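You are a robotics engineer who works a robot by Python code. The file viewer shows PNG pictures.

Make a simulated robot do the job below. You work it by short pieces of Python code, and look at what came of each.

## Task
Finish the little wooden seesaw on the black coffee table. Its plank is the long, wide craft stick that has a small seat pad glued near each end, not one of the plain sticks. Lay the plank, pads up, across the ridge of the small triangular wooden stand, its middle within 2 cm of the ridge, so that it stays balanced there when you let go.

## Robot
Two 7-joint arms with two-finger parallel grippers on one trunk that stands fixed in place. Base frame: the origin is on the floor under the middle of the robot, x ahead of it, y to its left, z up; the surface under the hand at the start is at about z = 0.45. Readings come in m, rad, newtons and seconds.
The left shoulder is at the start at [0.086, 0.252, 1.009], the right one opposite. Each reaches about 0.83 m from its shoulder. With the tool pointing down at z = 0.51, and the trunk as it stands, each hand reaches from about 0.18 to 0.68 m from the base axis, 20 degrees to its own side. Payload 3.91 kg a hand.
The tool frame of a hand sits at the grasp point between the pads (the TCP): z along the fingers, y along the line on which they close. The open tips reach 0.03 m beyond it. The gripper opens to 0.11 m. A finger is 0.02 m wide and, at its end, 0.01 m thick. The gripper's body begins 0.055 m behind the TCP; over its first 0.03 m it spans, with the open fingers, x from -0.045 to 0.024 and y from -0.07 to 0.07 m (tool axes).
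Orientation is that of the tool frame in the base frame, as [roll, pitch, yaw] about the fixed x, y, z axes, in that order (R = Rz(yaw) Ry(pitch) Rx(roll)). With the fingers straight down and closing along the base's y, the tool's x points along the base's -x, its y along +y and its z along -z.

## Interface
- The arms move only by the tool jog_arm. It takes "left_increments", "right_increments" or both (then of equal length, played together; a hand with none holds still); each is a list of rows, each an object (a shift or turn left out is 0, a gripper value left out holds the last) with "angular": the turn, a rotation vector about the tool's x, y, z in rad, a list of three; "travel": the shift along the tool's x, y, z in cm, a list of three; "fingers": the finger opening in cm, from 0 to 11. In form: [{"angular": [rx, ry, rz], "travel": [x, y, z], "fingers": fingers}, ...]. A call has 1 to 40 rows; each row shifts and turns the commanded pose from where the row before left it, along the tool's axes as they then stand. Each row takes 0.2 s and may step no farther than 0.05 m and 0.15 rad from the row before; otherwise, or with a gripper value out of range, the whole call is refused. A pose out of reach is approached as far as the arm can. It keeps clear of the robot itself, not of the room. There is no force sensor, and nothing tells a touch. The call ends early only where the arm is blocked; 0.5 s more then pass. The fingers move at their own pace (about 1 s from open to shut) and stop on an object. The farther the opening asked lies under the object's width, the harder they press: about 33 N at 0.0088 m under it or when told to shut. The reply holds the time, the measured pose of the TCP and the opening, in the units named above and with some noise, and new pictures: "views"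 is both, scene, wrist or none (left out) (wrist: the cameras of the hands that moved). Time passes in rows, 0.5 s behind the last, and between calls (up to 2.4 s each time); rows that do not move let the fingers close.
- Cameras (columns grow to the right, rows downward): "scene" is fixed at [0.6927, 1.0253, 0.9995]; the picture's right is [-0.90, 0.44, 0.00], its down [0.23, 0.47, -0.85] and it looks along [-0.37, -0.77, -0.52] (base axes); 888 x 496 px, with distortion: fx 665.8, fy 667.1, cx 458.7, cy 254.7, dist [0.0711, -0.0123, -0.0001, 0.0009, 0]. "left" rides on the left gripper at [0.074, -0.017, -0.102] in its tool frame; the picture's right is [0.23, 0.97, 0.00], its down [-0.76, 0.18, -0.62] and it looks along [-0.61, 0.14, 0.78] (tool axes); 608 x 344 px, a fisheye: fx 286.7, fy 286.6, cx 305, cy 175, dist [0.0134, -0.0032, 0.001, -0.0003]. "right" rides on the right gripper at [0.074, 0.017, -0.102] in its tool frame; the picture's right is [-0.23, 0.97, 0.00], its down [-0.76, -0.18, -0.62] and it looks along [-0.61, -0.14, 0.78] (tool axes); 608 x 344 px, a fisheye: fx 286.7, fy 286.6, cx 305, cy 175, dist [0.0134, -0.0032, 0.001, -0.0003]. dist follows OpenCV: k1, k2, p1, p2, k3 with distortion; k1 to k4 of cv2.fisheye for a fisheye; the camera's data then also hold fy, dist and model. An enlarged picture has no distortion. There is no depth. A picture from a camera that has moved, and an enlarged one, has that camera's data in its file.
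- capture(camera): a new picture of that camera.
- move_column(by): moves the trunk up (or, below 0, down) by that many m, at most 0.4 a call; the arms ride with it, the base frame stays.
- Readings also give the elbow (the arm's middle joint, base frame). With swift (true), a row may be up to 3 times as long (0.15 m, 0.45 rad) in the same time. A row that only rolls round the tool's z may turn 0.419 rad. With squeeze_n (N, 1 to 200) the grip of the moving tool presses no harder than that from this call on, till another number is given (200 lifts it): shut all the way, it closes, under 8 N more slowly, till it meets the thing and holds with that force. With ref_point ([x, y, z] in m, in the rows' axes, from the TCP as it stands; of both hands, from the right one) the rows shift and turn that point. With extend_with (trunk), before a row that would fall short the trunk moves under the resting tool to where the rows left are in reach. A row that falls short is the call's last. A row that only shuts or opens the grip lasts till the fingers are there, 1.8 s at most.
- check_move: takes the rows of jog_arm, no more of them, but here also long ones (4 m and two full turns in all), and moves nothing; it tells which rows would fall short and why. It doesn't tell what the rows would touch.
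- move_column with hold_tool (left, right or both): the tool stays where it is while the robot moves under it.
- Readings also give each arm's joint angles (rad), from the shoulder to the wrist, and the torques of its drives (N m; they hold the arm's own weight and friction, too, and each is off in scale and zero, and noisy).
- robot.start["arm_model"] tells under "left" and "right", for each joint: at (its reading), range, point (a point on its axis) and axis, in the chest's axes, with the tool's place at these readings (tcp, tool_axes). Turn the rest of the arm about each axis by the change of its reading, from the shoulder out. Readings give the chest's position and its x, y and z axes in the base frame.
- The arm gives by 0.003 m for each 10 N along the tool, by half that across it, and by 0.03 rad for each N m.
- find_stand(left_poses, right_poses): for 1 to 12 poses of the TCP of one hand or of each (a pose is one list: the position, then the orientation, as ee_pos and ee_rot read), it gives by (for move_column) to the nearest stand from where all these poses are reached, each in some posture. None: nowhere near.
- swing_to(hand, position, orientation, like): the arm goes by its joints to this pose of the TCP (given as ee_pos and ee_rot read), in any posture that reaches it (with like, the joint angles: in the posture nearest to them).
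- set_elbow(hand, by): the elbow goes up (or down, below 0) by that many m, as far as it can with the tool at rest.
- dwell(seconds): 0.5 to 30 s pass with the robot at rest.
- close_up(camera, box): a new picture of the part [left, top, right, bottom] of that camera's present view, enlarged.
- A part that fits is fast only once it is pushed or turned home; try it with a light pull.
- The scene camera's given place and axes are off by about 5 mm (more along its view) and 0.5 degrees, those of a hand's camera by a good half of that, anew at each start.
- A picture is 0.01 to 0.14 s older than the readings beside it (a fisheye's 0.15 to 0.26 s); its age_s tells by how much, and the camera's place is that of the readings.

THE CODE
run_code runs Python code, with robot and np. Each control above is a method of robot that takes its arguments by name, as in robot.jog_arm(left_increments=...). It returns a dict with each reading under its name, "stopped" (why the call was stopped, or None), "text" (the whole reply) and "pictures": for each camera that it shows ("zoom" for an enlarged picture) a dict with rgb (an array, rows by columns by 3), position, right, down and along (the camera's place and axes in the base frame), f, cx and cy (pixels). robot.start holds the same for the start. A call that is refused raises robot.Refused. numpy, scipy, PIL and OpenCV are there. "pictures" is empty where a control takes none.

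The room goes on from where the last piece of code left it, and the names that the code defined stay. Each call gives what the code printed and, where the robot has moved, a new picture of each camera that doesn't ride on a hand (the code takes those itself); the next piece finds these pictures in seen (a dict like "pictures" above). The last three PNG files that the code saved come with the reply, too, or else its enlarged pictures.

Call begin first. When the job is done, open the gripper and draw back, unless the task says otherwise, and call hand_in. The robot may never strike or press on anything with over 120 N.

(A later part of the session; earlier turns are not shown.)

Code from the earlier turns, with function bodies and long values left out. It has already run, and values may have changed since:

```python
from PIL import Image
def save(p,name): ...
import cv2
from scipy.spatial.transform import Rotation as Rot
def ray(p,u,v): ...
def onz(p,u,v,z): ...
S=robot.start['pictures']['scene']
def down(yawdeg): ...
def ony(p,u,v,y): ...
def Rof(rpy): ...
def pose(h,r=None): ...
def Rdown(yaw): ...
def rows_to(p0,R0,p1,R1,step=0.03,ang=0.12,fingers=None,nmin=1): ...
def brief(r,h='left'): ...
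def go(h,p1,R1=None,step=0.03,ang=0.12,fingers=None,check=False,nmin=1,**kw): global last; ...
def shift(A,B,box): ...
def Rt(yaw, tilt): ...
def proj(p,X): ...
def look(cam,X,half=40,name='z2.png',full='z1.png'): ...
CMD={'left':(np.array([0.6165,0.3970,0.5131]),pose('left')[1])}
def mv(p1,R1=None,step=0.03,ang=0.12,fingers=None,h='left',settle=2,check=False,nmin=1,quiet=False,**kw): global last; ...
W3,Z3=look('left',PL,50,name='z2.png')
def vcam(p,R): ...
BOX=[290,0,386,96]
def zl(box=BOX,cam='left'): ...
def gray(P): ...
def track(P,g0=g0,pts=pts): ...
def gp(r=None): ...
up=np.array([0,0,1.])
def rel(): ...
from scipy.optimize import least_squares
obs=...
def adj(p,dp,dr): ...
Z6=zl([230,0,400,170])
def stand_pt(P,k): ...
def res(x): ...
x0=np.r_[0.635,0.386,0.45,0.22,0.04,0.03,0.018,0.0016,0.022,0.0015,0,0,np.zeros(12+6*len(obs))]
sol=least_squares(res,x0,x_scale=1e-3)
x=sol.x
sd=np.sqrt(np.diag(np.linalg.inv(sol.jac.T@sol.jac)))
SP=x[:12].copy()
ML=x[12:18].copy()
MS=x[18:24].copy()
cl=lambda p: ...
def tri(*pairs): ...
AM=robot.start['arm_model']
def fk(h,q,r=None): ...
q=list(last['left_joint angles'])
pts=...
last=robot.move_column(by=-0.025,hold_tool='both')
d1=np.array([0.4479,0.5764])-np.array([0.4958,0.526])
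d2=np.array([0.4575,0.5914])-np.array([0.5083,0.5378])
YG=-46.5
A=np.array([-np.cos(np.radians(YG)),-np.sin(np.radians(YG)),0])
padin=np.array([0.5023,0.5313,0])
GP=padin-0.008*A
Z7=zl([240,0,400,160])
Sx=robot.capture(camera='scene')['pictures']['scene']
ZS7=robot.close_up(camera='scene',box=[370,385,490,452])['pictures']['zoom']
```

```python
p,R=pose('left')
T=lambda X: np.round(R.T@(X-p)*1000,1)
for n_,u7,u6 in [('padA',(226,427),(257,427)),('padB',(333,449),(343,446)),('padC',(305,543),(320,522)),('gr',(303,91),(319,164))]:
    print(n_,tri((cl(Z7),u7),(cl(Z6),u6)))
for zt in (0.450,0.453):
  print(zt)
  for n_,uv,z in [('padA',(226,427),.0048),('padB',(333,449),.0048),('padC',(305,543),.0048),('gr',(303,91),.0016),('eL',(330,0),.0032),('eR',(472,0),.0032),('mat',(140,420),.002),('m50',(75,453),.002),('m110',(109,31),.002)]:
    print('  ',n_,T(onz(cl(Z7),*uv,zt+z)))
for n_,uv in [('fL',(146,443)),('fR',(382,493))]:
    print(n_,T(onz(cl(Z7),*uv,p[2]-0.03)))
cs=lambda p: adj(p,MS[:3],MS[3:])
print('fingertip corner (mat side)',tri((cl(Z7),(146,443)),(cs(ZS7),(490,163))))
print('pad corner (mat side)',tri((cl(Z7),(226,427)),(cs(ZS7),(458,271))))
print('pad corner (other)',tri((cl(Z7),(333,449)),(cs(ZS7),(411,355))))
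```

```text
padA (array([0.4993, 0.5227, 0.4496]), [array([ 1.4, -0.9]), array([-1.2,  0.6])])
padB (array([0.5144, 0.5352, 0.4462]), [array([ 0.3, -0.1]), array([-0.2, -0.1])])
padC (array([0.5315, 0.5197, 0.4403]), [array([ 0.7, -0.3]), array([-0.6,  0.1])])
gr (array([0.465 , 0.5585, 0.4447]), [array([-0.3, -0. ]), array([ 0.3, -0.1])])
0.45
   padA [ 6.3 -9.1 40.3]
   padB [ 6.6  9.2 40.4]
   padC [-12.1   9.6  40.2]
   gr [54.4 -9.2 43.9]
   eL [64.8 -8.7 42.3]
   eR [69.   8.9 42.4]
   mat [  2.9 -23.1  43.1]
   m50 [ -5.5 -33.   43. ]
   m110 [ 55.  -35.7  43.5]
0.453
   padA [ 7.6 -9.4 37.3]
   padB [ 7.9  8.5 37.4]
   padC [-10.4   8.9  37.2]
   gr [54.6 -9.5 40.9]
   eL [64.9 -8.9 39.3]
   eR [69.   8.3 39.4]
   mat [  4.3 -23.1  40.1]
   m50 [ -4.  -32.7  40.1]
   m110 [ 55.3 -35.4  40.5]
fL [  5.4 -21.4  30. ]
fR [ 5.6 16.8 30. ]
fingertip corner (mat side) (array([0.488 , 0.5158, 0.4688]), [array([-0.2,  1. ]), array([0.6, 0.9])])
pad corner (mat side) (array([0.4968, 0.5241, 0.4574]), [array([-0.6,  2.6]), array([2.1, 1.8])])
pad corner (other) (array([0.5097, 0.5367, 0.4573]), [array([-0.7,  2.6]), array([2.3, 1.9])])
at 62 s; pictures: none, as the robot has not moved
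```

```python
Rg=CMD['left'][1]; P=CMD['left'][0]+Rg@np.array([0.002,0.0028,0])
mv(P,fingers=2.5,nmin=3)
mv(P-[0,0,0.008],step=0.003)
def both(lb,sb,n1='z1.png',n2='z2.png'):
    a=zl(lb); save(a,n1); b=robot.close_up(camera='scene',box=sb)['pictures']['zoom']; save(b,n2); return a,b
Z8,ZS8=both([260,60,360,160],[380,400,470,450])
```

```text
t 62.8 stopped None left [0.5084, 0.5262, 0.4958] [-3.141, -0.006, 2.331] open 0.0251 q [1.077, 0.778, -0.452, 1.038, 0.888, -1.337, -0.901]
   err mm [-0.1 -2.7 -0.2] rot deg [0.23 0.26 0.06] chest [0.0742, 0.0006, 0.9988]
t 63.9 stopped None left [0.5096, 0.5273, 0.4868] [3.141, -0.006, 2.329] open 0.0251 q [1.08, 0.764, -0.457, 1.007, 0.883, -1.318, -0.913]
   err mm [ 1.1 -1.6 -1.2] rot deg [ 0.27  0.21 -0.06] chest [0.0742, 0.0006, 0.9988]
at 64 s; pictures: scene, z1.png, z2.png
```

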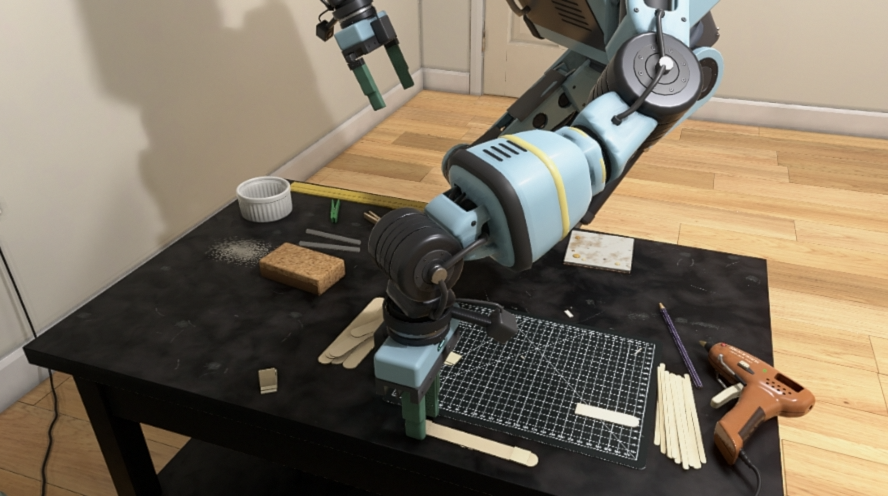

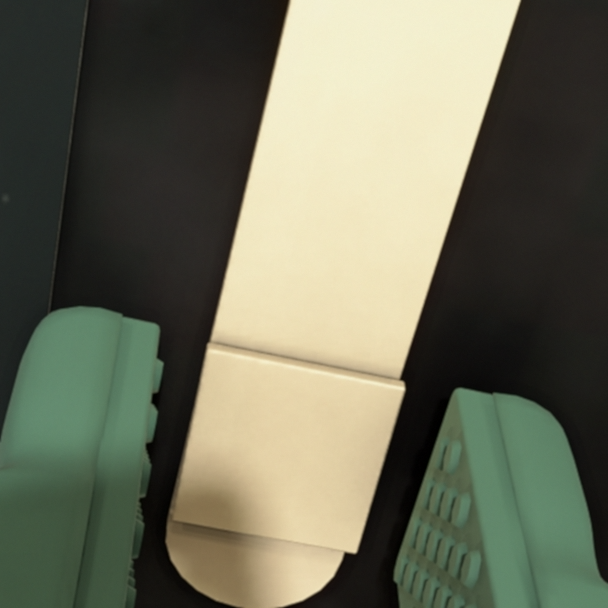

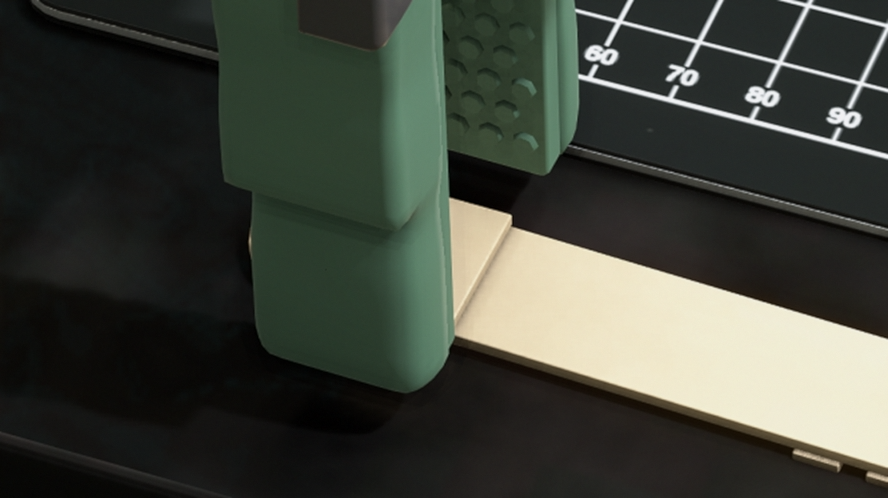

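```python
print('tip',tri((cl(Z8),(160,325)),(cs(ZS8),(543,175))))
print('pad',tri((cl(Z8),(208,344)),(cs(ZS8),(512,215))))
SB=[380,400,470,450]
def sz(box=SB): return robot.close_up(camera='scene',box=box)['pictures']['zoom']
def tm(A,B,box,m=45):
    l,t,r_,b=box; a=A['rgb'][t:b,l:r_]; L=max(0,l-m); Tt=max(0,t-m)
    s=cv2.matchTemplate(B['rgb'][Tt:b+m,L:r_+m],a,cv2.TM_CCOEFF_NORMED)
    y,x=np.unravel_index(s.argmax(),s.shape)
    def sub(v,i): 
        return 0 if i in(0,len(v)-1) else 0.5*(v[i-1]-v[i+1])/(v[i-1]-2*v[i]+v[i+1])
    return np.round([x+L-l+sub(s[y],x),y+Tt-t+sub(s[:,x],y)],1)
P=CMD['left'][0].copy()
for dz in (2,4):
    mv(P-[0,0,dz/1000],quiet=True,step=0.002); zs=sz()
    print(dz,tm(ZS8,zs,(210,140,430,260)),last['left_ee_pos'],last['left_joint torques'])
Z9,ZS9=both([260,60,360,160],SB)
```

```text
tip (array([0.4931, 0.5232, 0.4616]), [array([ 0.8, -2.5]), array([-2. , -0.9])])
pad (array([0.4977, 0.5248, 0.4589]), [array([ 1.1, -3.3]), array([-2.5, -1.3])])
2 [ 0.5 12.6] [0.5087, 0.5262, 0.4846] [9.47, 11.16, 4.34, 3.06, 0.03, -0.07, 0.09]
4 [ 0.9 22.8] [0.51, 0.5264, 0.4829] [9.36, 11.28, 4.39, 3.16, 0.04, -0.02, 0.09]
at 66 s; pictures: scene, z1.png, z2.png
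```

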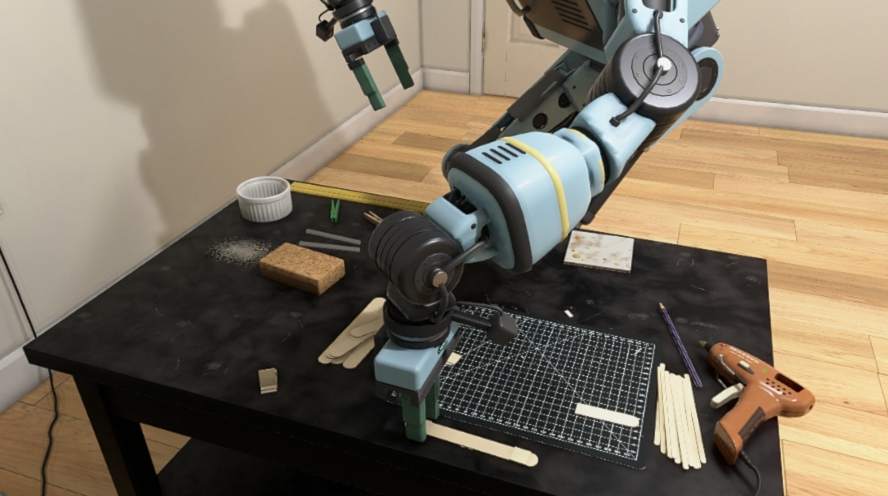

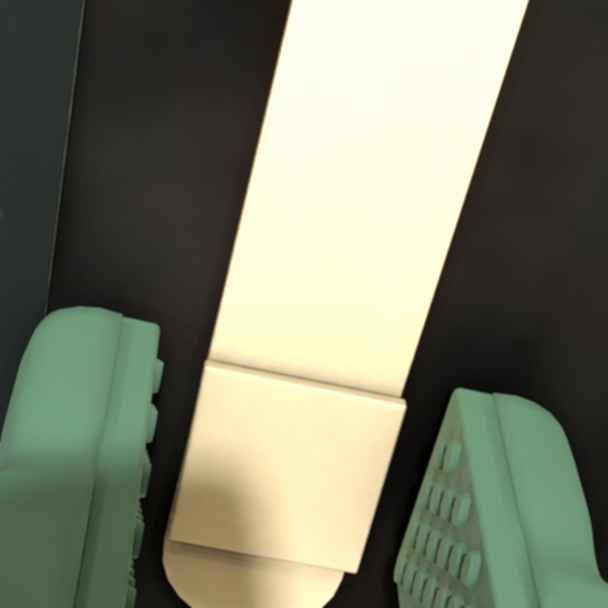

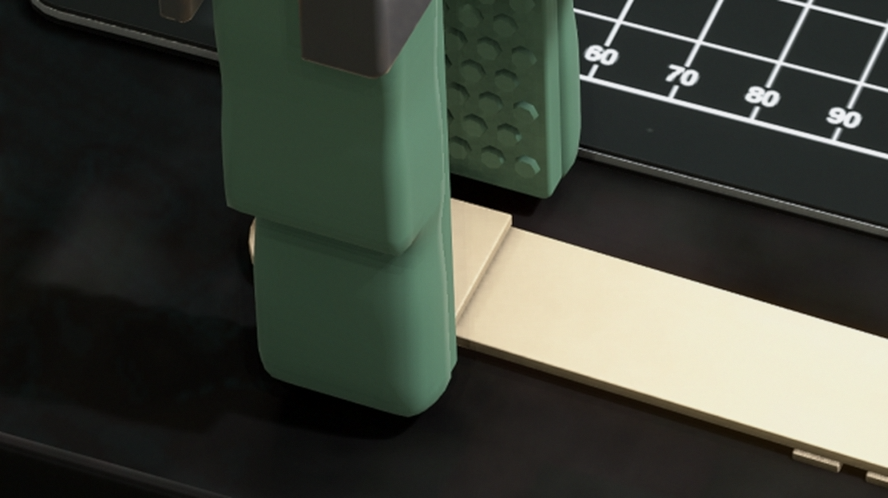

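```python
prev=22.8
for dz in (5.5,6.5,7.5,8.5):
    mv(P-[0,0,dz/1000],quiet=True,step=0.002); zs=sz()
    s=tm(ZS8,zs,(210,140,430,260),70)
    print(dz,s,round(s[1]/5.7,1),last['left_ee_pos'],last['left_joint torques'])
    if dz-s[1]/5.7>0.9: break
Z9,ZS9=both([260,60,360,160],SB)
```

```text
5.5 [ 1.9 39.6] 6.9 [0.5086, 0.5274, 0.4812] [9.17, 10.69, 4.02, 2.92, -0.01, -0.03, 0.11]
6.5 [ 3.2 44.7] 7.8 [0.5095, 0.5266, 0.4799] [9.4, 11.2, 4.15, 3.14, 0.07, 0.01, 0.08]
7.5 [ 3.6 45. ] 7.9 [0.5095, 0.5266, 0.4799] [8.8, 10.65, 4.04, 2.95, 0.02, 0.18, 0.11]
8.5 [ 3.8 45.1] 7.9 [0.5095, 0.5266, 0.4799] [8.45, 10.47, 3.71, 2.6, 0.0, 0.33, 0.06]
at 69 s; pictures: scene, z1.png, z2.png
```

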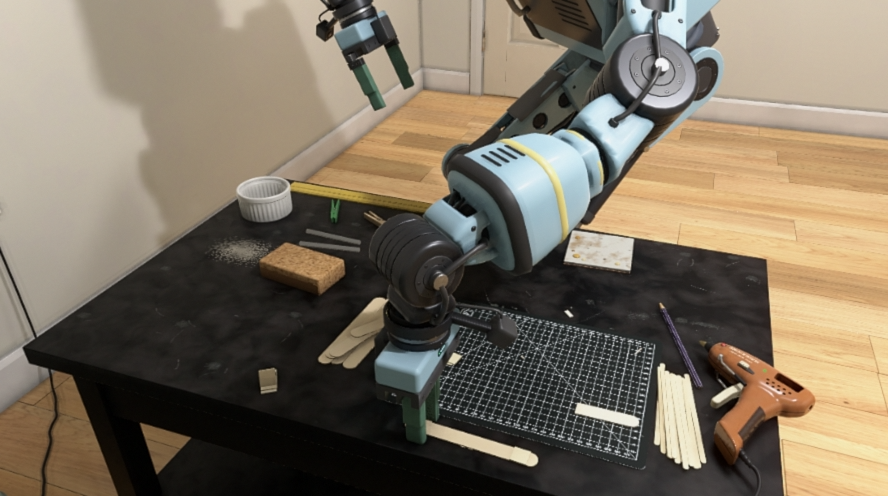

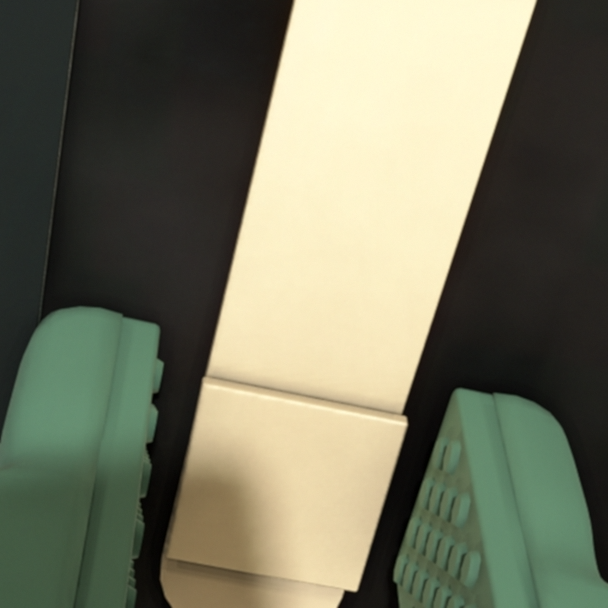

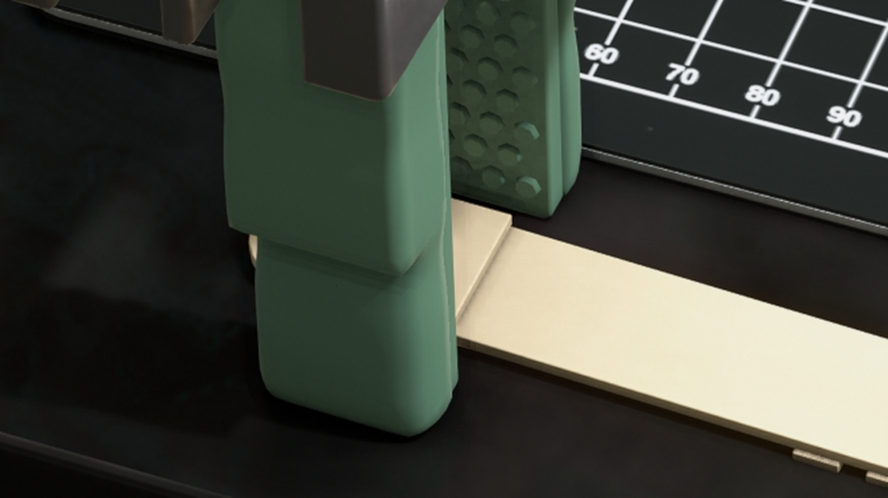

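```python
mv(P-[0,0,0.0055],quiet=True,step=0.002); print(tm(ZS8,sz(),(210,140,430,260),70),last['left_ee_pos'])
last=robot.jog_arm(left_increments=[{'fingers':0}]+[{'travel':[0,0,0]}]*5,squeeze_n=12); brief(last)
print(tm(ZS8,sz(),(210,140,430,260),70))
BOXA=[255,0,415,160]
ZA0=zl(BOXA); save(ZA0,'z1.png')
ZB0=zl(BOX); save(ZB0,'z3.png')
ZS10=sz([390,395,550,485]); save(ZS10,'z2.png')
```

```text
[1.  1.5] [0.5083, 0.5284, 0.4805]
t 71.4 stopped None left [0.5082, 0.5285, 0.4805] [3.141, -0.008, 2.331] open 0.0174 q [1.084, 0.754, -0.459, 0.983, 0.878, -1.304, -0.923]
[ 13.7 -48.2]
at 71 s; pictures: scene, z1.png, z3.png, z2.png
```

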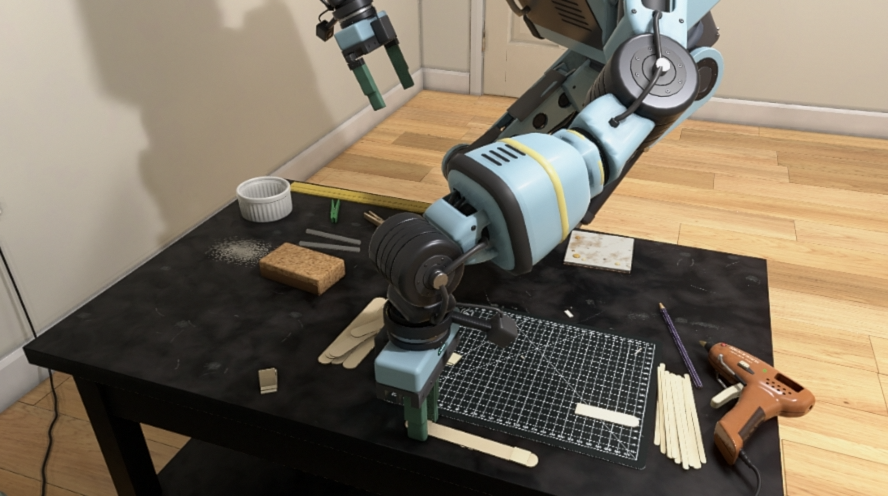

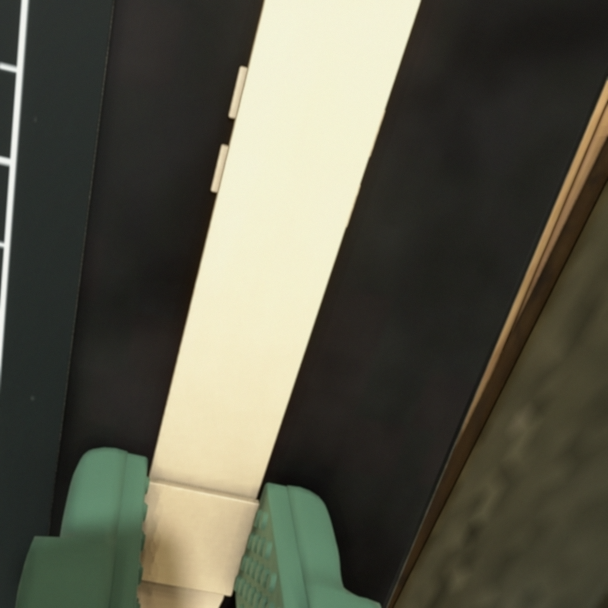

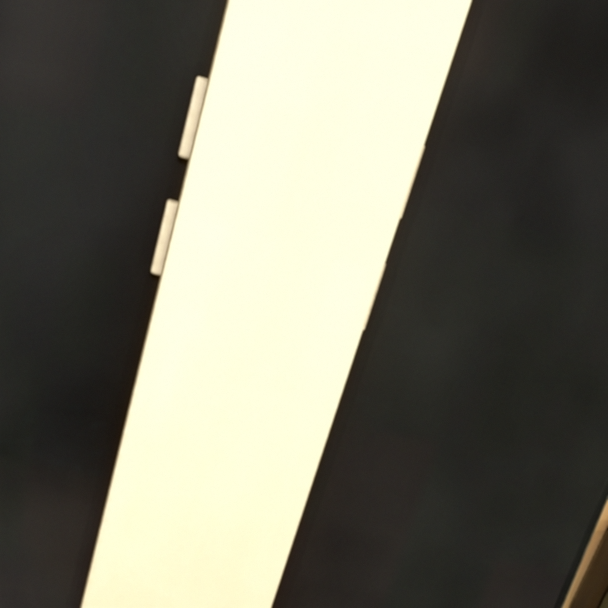

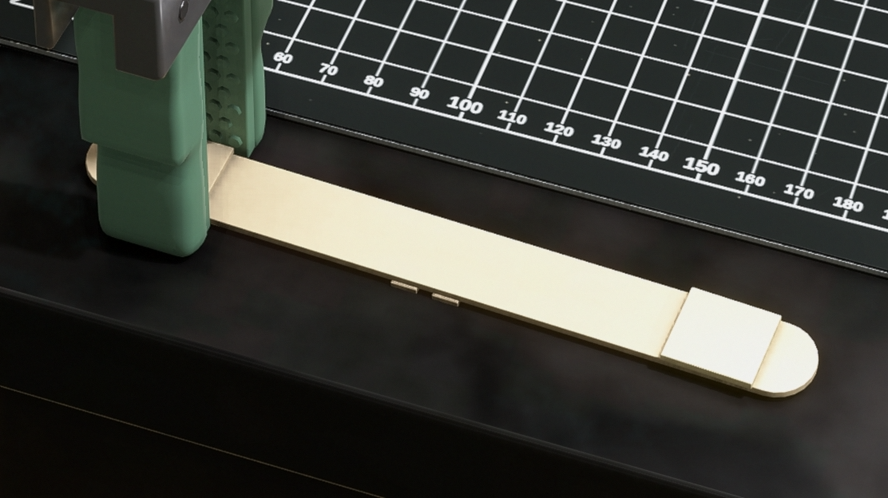

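```python
Pg,Rg_meas=pose('left')
mv(P+[0,0,0.015],step=0.004)
ZB1=zl(BOX); save(ZB1,'z1.png')
print('cleat shift',tm(ZB0,ZB1,(140,60,230,290),30))
ZS11=sz([390,385,550,475]); save(ZS11,'z2.png')
```

```text
t 73.1 stopped None left [0.5091, 0.5271, 0.5023] [3.141, -0.006, 2.331] open 0.0174 q [1.072, 0.789, -0.445, 1.066, 0.892, -1.354, -0.888]
   err mm [ 0.6 -1.8 -0.7] rot deg [0.27 0.21 0.06] chest [0.0742, 0.0006, 0.9988]
cleat shift [-0.1 -0.6]
at 73 s; pictures: scene, z1.png, z2.png
```

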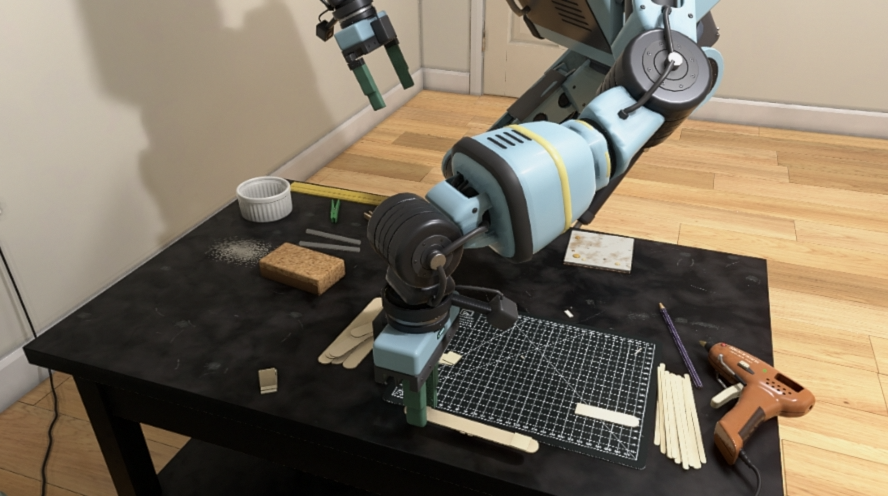

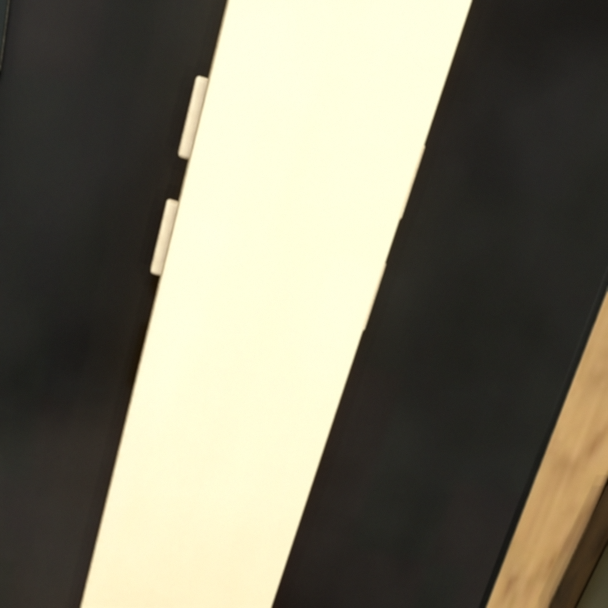

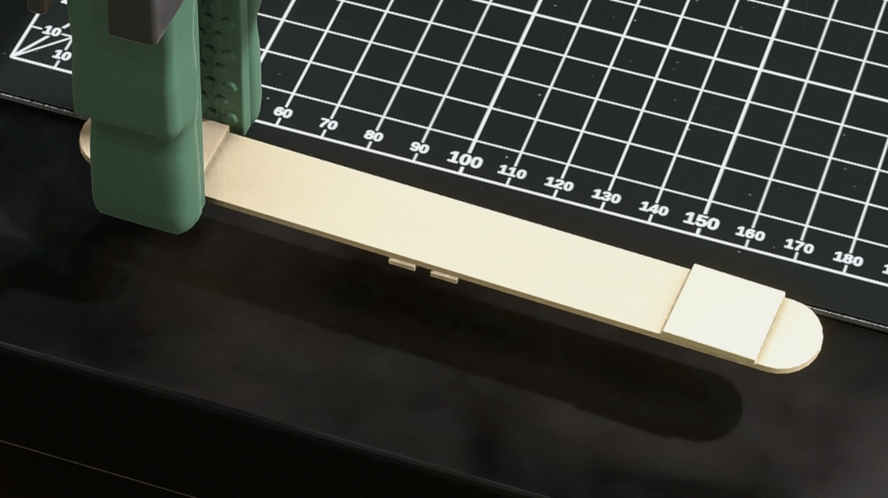

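```python
zc=SP[2]+0.0016
c=cl(ZB0)
gl=(onz(c,179,157,zc)+onz(c,168,199,zc))/2; gr=(onz(c,402,219,zc)+onz(c,386,261,zc))/2
print('gap',np.linalg.norm(onz(c,179,157,zc)-onz(c,168,199,zc)),'len',np.linalg.norm(gl-gr),'dir',np.degrees(np.arctan2(*(gr-gl)[[1,0]])))
gt=Rg_meas.T@((gl+gr)/2-Pg); print('groove in tool',gt)
YP=-90-np.degrees(SP[3]); Rp=Rt(YP,0)
RID=np.array([SP[0],SP[1],SP[2]+SP[8]])
PP=RID-Rp@gt; print(PP)
mv(P+[0,0,0.055],step=0.01)
mv(PP+[0,0,0.045]+Rp[:,1]*0.003,Rp,step=0.015,ang=0.07)
mv(PP+[0,0,0.012]+Rp[:,1]*0.003,Rp,step=0.006)
ZB2=zl(BOX); save(ZB2,'z1.png')
ZS12=sz([215,335,325,420]); save(ZS12,'z2.png')
```

```text
gap 0.0029924457016120972 len 0.018520937926300975 dir 43.200411719991955
groove in tool [ 0.0523 -0.002   0.0261]
[0.6398 0.3272 0.4995]
t 74.6 stopped None left [0.5091, 0.5278, 0.5417] [3.141, -0.006, 2.331] open 0.0174 q [1.058, 0.852, -0.417, 1.192, 0.922, -1.443, -0.84]
   err mm [ 0.6 -1.1 -1.3] rot deg [0.27 0.21 0.06] chest [0.0742, 0.0006, 0.9988]
t 78.5 stopped None left [0.6448, 0.3249, 0.5432] [-3.136, 0.004, 1.38] open 0.0174 q [1.504, 0.389, -0.756, 0.787, 0.792, -1.426, -1.578]
   err mm [ 2.1 -1.7 -1.3] rot deg [-0.16  0.36  0.07] chest [0.0741, 0.0007, 0.9989]
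t 80.2 stopped None left [0.6441, 0.3257, 0.5101] [-3.136, 0.004, 1.382] open 0.0174 q [1.517, 0.325, -0.759, 0.611, 0.78, -1.318, -1.644]
   err mm [ 1.4 -0.9 -1.4] rot deg [-0.16  0.36  0.19] chest [0.0741, 0.0006, 0.9989]
at 80 s; pictures: scene, z1.png, z2.png
```

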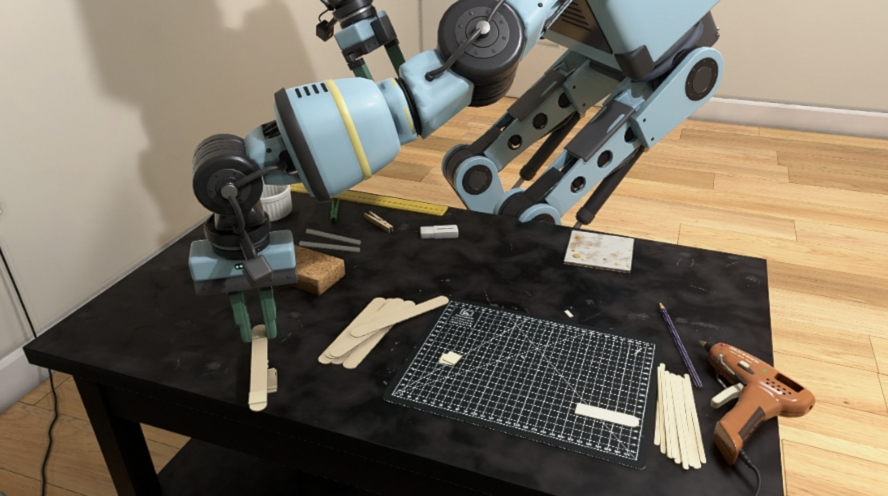

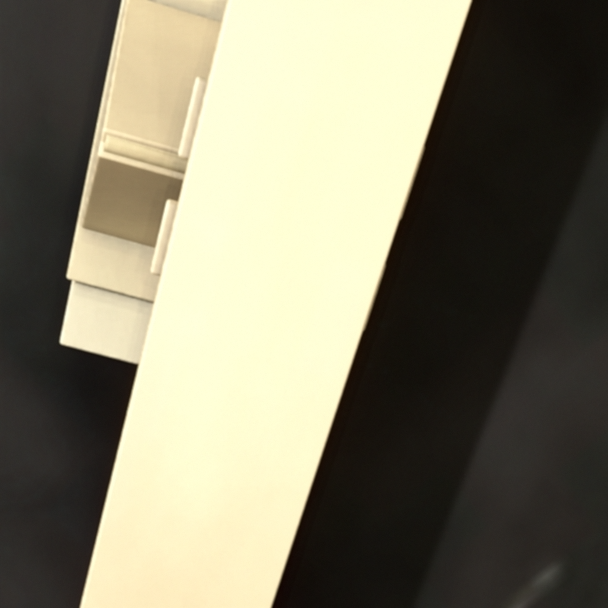

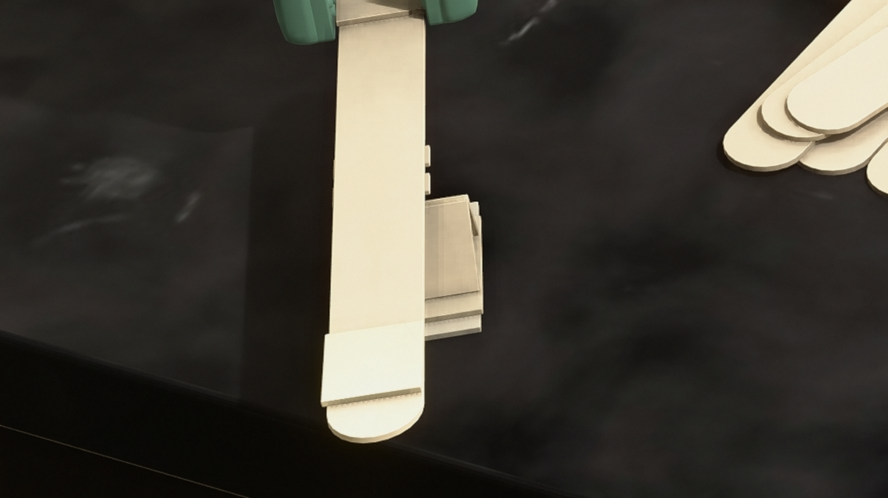

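```python
SB2=[245,352,295,380]
BOX2=[290,8,346,64]
ZS13=sz(SB2); save(ZS13,'z2.png'); ZB3=zl(BOX2); save(ZB3,'z1.png')
U=np.array([np.sin(SP[3]),np.cos(SP[3]),0]); Wv=np.array([np.cos(SP[3]),-np.sin(SP[3]),0])
r_,e1=tri((cl(ZB2),(102,142)),(cs(ZS12),(468,198))); g_,e2=tri((cl(ZB2),(173.5,178)),(cs(ZS12),(431,167)))
d=(g_-r_)*1000; print(r_,e1,g_,e2,'groove-ridge (along,lateral,up)',d@U,d@Wv,d[2])
print(ZS13['f'],ZB3['f'])
```

```text
[0.6382 0.38   0.4725] [array([6.8, 0.9]), array([ 2.6, -0.4])] [0.644  0.3789 0.482 ] [array([7.6, 1.4]), array([ 2.9, -0.3])] groove-ridge (along,lateral,up) 0.06762182344307284 5.922764765204769 9.421349002156242
10531.3 2268.1
at 80 s; pictures: z2.png, z1.png
```

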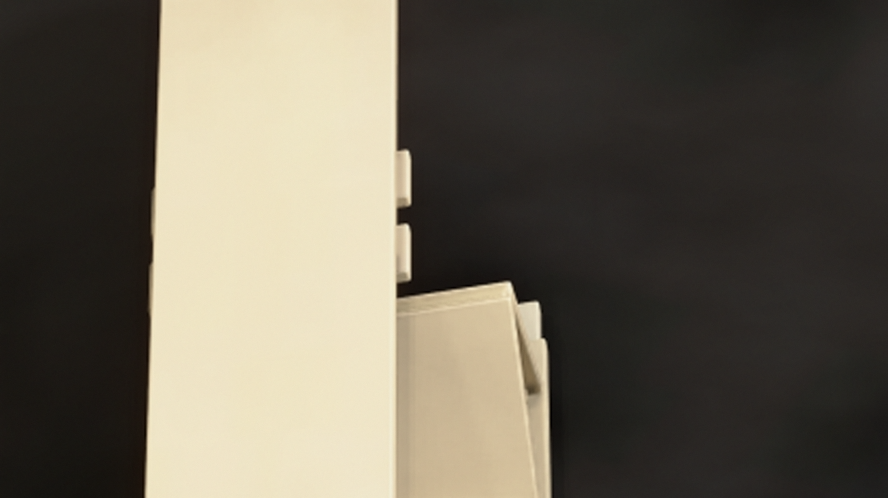

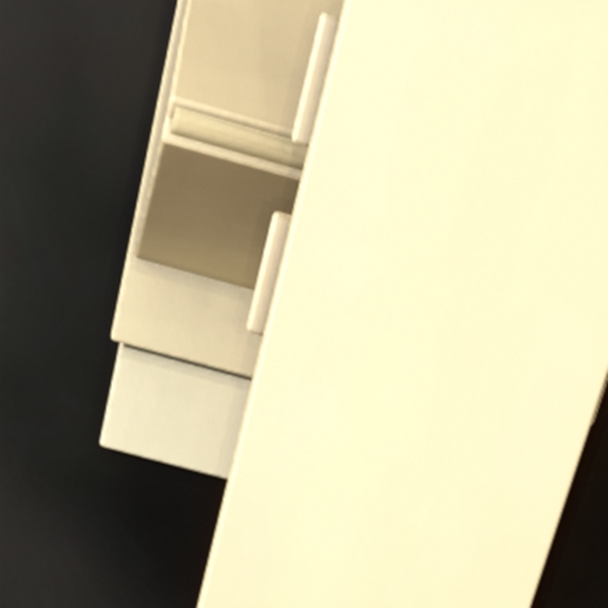

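```python
p,R=pose('left')
nrm=R@Rg_meas.T@up; print('plank normal (along,lateral)',np.degrees([nrm@U,nrm@Wv]))
corr=Rot.from_rotvec(np.cross(nrm,up)).as_matrix()
pc,Rc=CMD['left']; Gc=pc+Rc@gt
Rp2=corr@Rc
G=Gc-Wv*0.0046
def mg(G,**k): return mv(G-Rp2@gt,Rp2,**k)
mg(G,step=0.002)
mg(G-up*0.005,step=0.002,settle=3)
p,R=pose('left'); nrm=R@Rg_meas.T@up; print('plank normal (along,lateral)',np.degrees([nrm@U,nrm@Wv]))
ZS14=sz(SB2); save(ZS14,'z2.png'); ZB4=zl(BOX2); save(ZB4,'z1.png')
```

```text
plank normal (along,lateral) [0.6887 0.3521]
t 81.3 stopped None left [0.638, 0.3269, 0.51] [3.14, -0.014, 1.38] open 0.0174 q [1.484, 0.353, -0.766, 0.691, 0.766, -1.333, -1.602]
   err mm [ 0.  -0.3 -0.9] rot deg [0.16 0.23 0.08] chest [0.0742, 0.0006, 0.9988]
t 82.6 stopped None left [0.638, 0.3243, 0.503] [3.14, -0.014, 1.38] open 0.0174 q [1.491, 0.337, -0.766, 0.651, 0.764, -1.312, -1.618]
   err mm [ 0.  -2.9 -2.9] rot deg [0.16 0.23 0.08] chest [0.0742, 0.0006, 0.9988]
plank normal (along,lateral) [-0.3438 -0.0568]
at 83 s; pictures: scene, z2.png, z1.png
```

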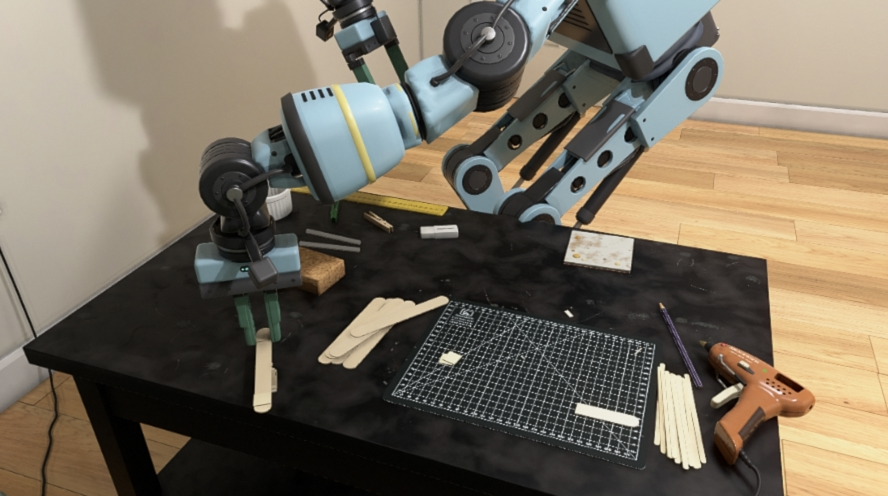

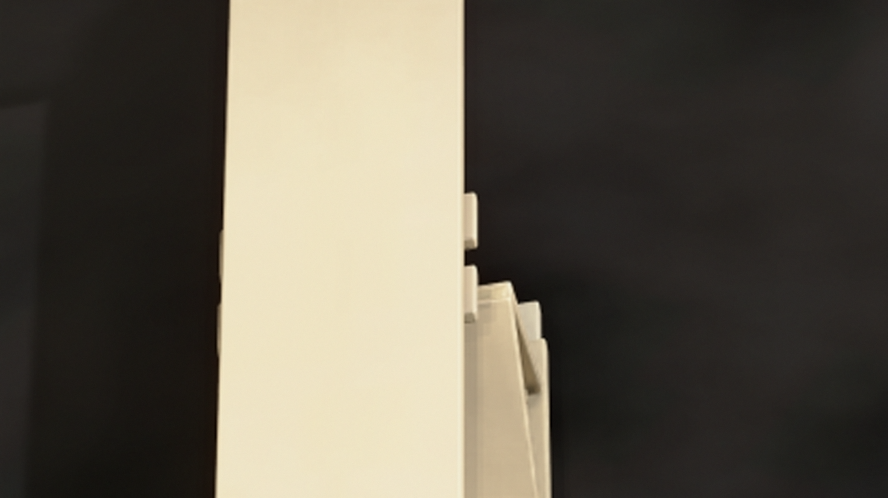

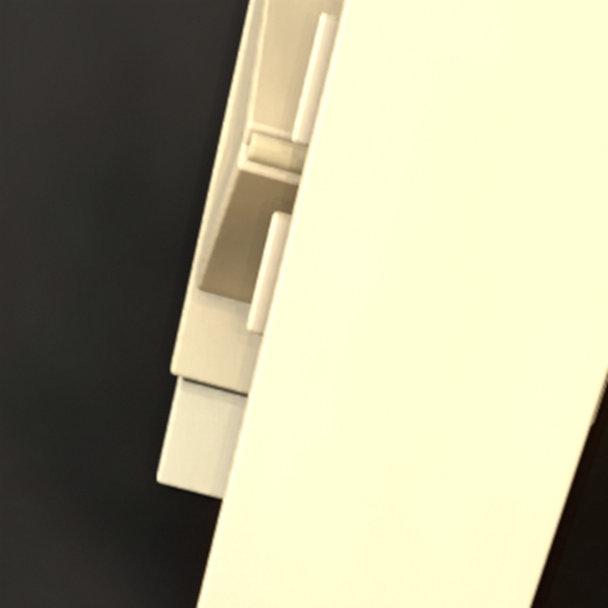

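```python
def off(Zw,Zs,rw,gs,gw=(284,176.5),rs=(512,290)):
    r_,e1=tri((cl(Zw),rw),(cs(Zs),rs)); g_,e2=tri((cl(Zw),gw),(cs(Zs),gs))
    d=(g_-r_)*1000; print('groove-ridge (along,lateral,up)',np.round([d@U,d@Wv,d[2]],2),e1,e2); return d
off(ZB3,ZS13,(167,122),(409,210))
off(ZB4,ZS14,(242,145),(476,252))
def crop(A,ba,B,bb,name='z3.png'):
    a=Image.fromarray(A['rgb']).crop(ba).resize((600,600),Image.BICUBIC); b=Image.fromarray(B['rgb']).crop(bb).resize((600,600),Image.BICUBIC)
    im=Image.new('RGB',(1200,600)); im.paste(a,(0,0)); im.paste(b,(600,0)); im.save(name)
crop(ZB4,(200,90,350,240),ZS14,(420,180,570,330))
```

```text
groove-ridge (along,lateral,up) [0.24 6.08 9.31] [array([11.4,  1.5]), array([ 7.3, -1.2])] [array([15.6,  2.9]), array([ 9.9, -1.1])]
groove-ridge (along,lateral,up) [-0.43  2.14  3.83] [array([4.8, 1.1]), array([ 2.8, -0.1])] [array([4.5, 1.1]), array([ 2.5, -0. ])]
at 83 s; pictures: z3.png
```

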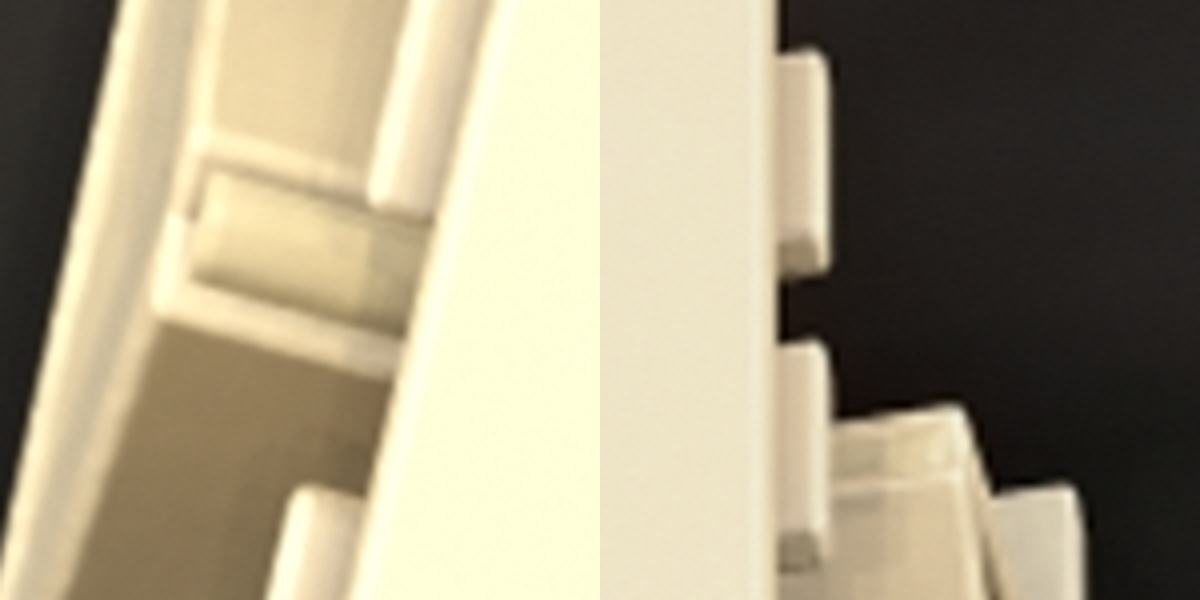

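```python
G=G+U*0.00045-Wv*0.0008
mg(G+up*0.001,quiet=True,step=0.003)
mg(G-up*0.0065,step=0.002,settle=3)
ZS15=sz(SB2); ZB5=zl(BOX2)
def meas(Zw,Zs):
    rw=np.array([242,145])+tm(ZB4,Zw,(225,110,275,185),45); gs=np.array([476,252])+tm(ZS14,Zs,(455,180,490,245),60)
    print('ridge px',rw,'groove px',gs,'cleat in grip',tm(ZB4,Zw,(262,205,300,300),15))
    return off(Zw,Zs,rw,gs)
meas(ZB5,ZS15)
crop(ZB5,(200,90,350,240),ZS15,(420,180,570,330))
```

```text
t 85.2 stopped None left [0.6379, 0.3265, 0.502] [3.14, -0.014, 1.38] open 0.0174 q [1.485, 0.34, -0.764, 0.658, 0.764, -1.312, -1.618]
   err mm [ 0.6 -1.3 -2.4] rot deg [0.16 0.23 0.08] chest [0.0742, 0.0006, 0.9988]
ridge px [264.  177.3] groove px [498.8 267.3] cleat in grip [-0.1  0.8]
groove-ridge (along,lateral,up) [0.58 0.67 2.86] [array([2. , 0.9]), array([0.8, 0.2])] [array([0.4, 0.6]), array([-0.3,  0.4])]
at 85 s; pictures: scene, z3.png
```

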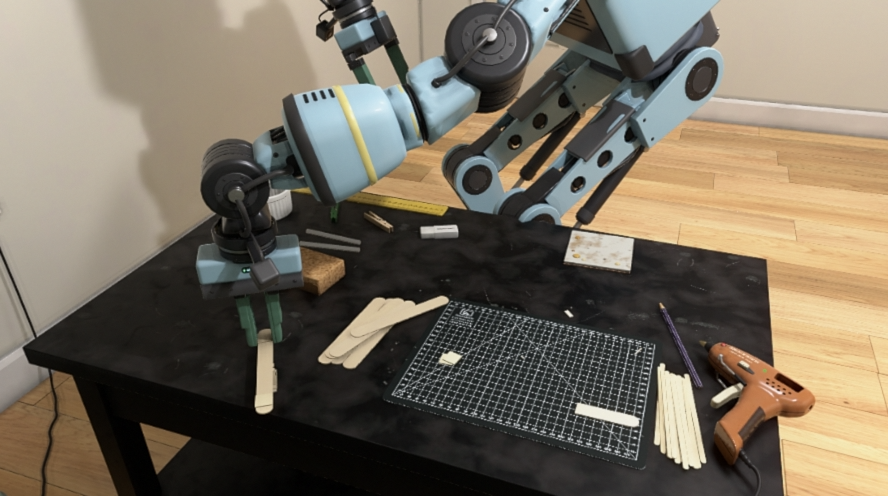

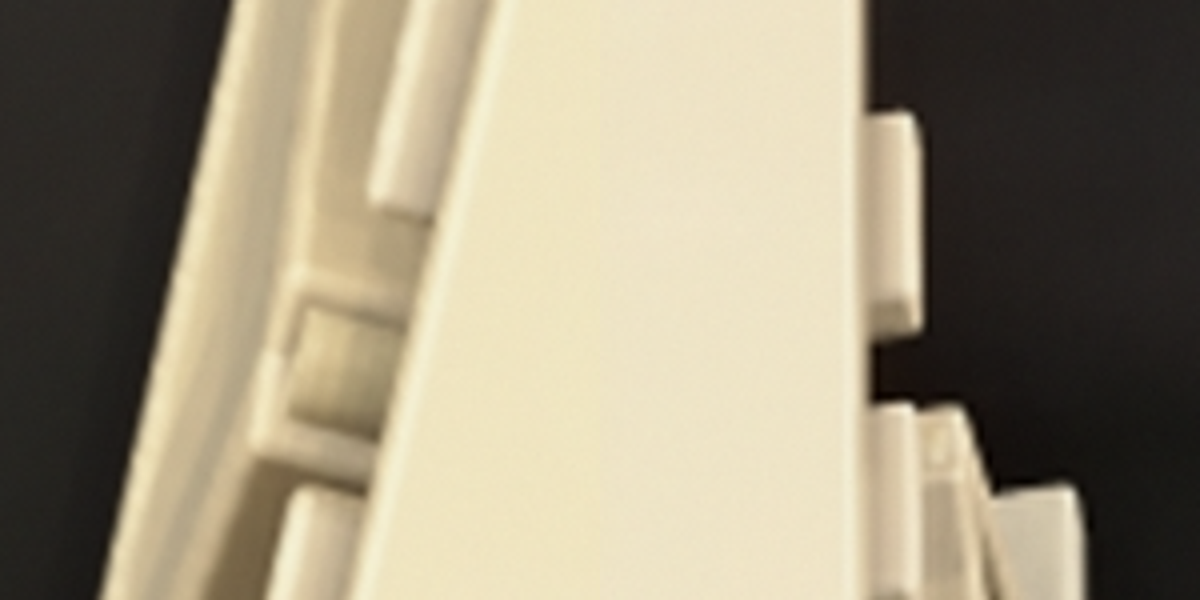

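```python
G=G-U*0.0005+Wv*0.0001
mg(G+up*0.001,quiet=True,step=0.003)
mg(G-up*0.007,step=0.002,settle=3)
ZS16=sz(SB2); ZB6=zl(BOX2)
meas(ZB6,ZS16)
crop(ZB6,(200,90,350,240),ZS16,(420,180,570,330))
```

```text
t 88.0 stopped None left [0.6372, 0.3257, 0.5017] [3.14, -0.014, 1.38] open 0.0174 q [1.484, 0.34, -0.763, 0.658, 0.763, -1.312, -1.616]
   err mm [-0.1 -1.6 -2.2] rot deg [0.16 0.23 0.08] chest [0.0742, 0.0006, 0.9988]
ridge px [270.7 169.4] groove px [501.8 267.7] cleat in grip [0.1 0.5]
groove-ridge (along,lateral,up) [0.12 0.49 2.39] [array([2.2, 0.5]), array([0.8, 0.2])] [array([1. , 0.2]), array([-0.1,  0.3])]
at 88 s; pictures: scene, z3.png
```

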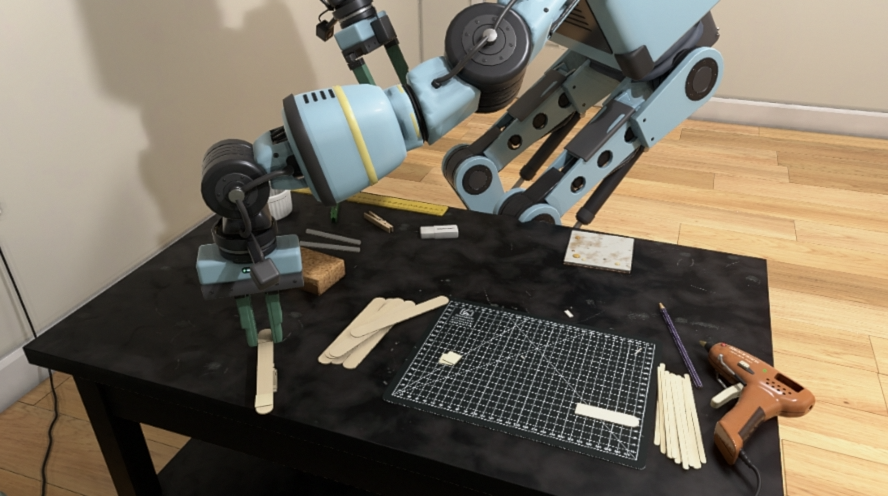

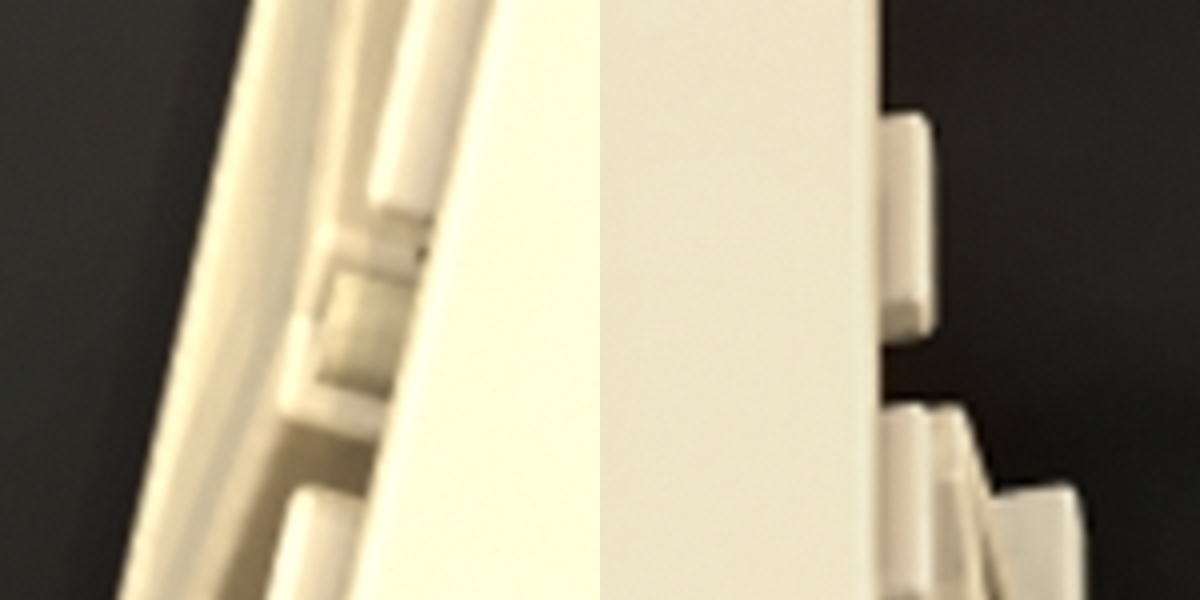

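```python
mg(G-up*0.0081,step=0.002,settle=3)
ZS17=sz(SB2); ZB7=zl(BOX2)
rw=np.array([270.7,169.4])+tm(ZB6,ZB7,(255,135,290,205),25); gs=np.array([476,252])+tm(ZS14,ZS17,(455,180,490,245),60)
print(rw,gs,'cleat in grip',tm(ZB4,ZB7,(262,215,300,300),15)); off(ZB7,ZS17,rw,gs)
crop(ZB7,(200,90,350,240),ZS17,(420,200,570,350))
```

```text
t 88.9 stopped None left [0.6371, 0.3251, 0.501] [3.14, -0.014, 1.38] open 0.0174 q [1.485, 0.337, -0.763, 0.653, 0.761, -1.309, -1.62]
   err mm [-0.2 -2.2 -1.8] rot deg [0.16 0.23 0.08] chest [0.0742, 0.0006, 0.9988]
[270.  168.3] [502. 276.] cleat in grip [0.1 0.4]
groove-ridge (along,lateral,up) [-0.02  0.6   1.47] [array([10. ,  2.1]), array([ 6.3, -0.5])] [array([8.8, 1.9]), array([ 5.5, -0.4])]
at 89 s; pictures: scene, z3.png
```

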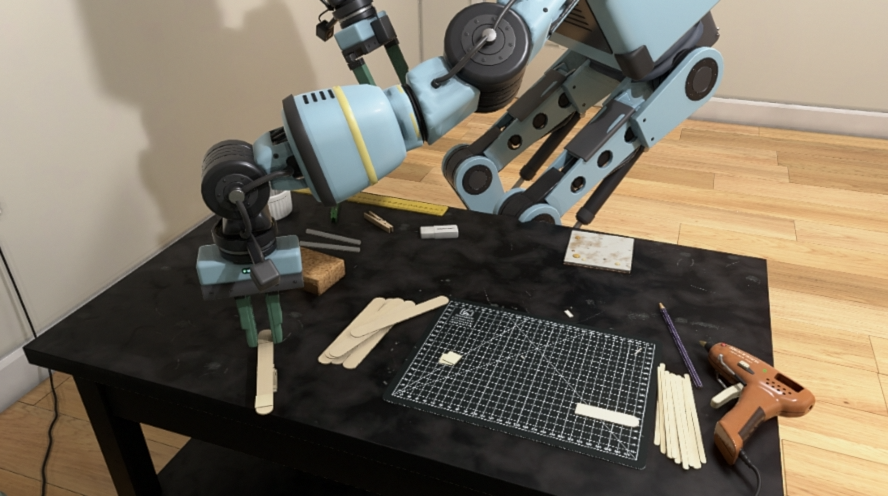

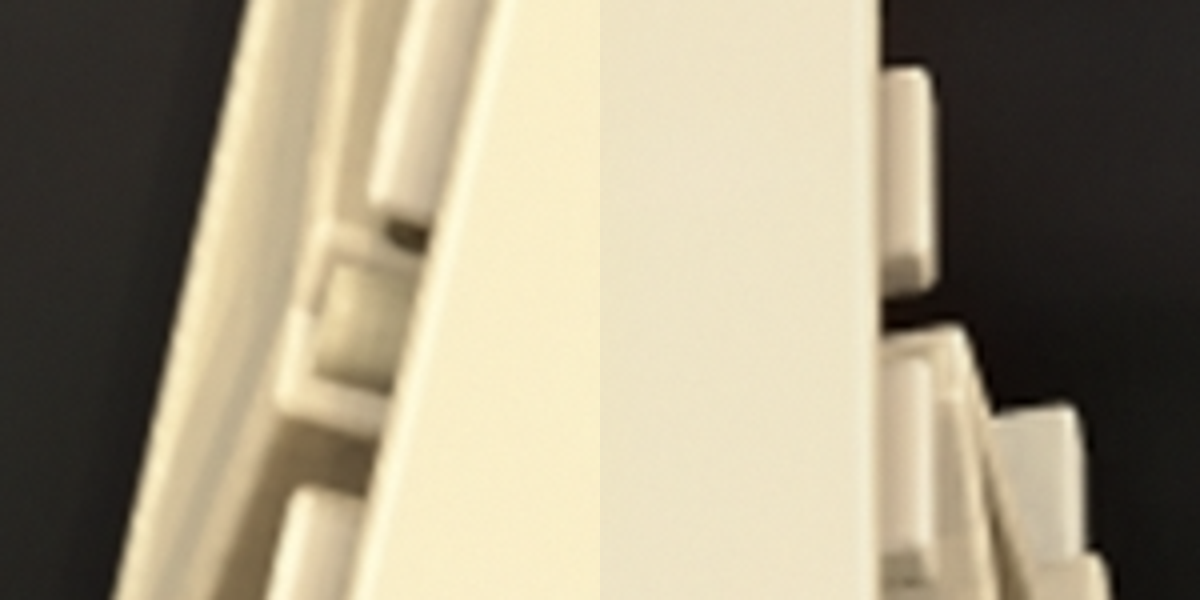

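```python
G=G+U*0.0001
mg(G-up*0.0093,step=0.002,settle=3)
ZS18=sz(SB2); ZB8=zl(BOX2)
def meas2(Zw,Zs):
    rw=np.array([270.7,169.4])+tm(ZB6,Zw,(255,135,290,205),25); gs=np.array([476,252])+tm(ZS14,Zs,(455,180,490,235),70)
    print(rw,gs,'cleat in grip',tm(ZB4,Zw,(262,215,300,300),15),'stand',tm(ZS17,Zs,(520,290,560,370),15)); off(Zw,Zs,rw,gs)
    crop(Zw,(200,90,350,240),Zs,(420,200,570,350))
meas2(ZB8,ZS18)
```

```text
t 89.8 stopped None left [0.6373, 0.3266, 0.5] [3.14, -0.015, 1.38] open 0.0174 q [1.485, 0.333, -0.763, 0.642, 0.761, -1.302, -1.623]
   err mm [-0.  -0.8 -1.6] rot deg [0.22 0.22 0.08] chest [0.0742, 0.0006, 0.9989]
[273.2 177.8] [506.8 293.1] cleat in grip [-3.1 13.9] stand [0.7 2. ]
groove-ridge (along,lateral,up) [ 0.17  0.45 -0.08] [array([2.5, 0.8]), array([1. , 0.2])] [array([1.4, 0.5]), array([0.2, 0.3])]
at 90 s; pictures: scene, z3.png
```

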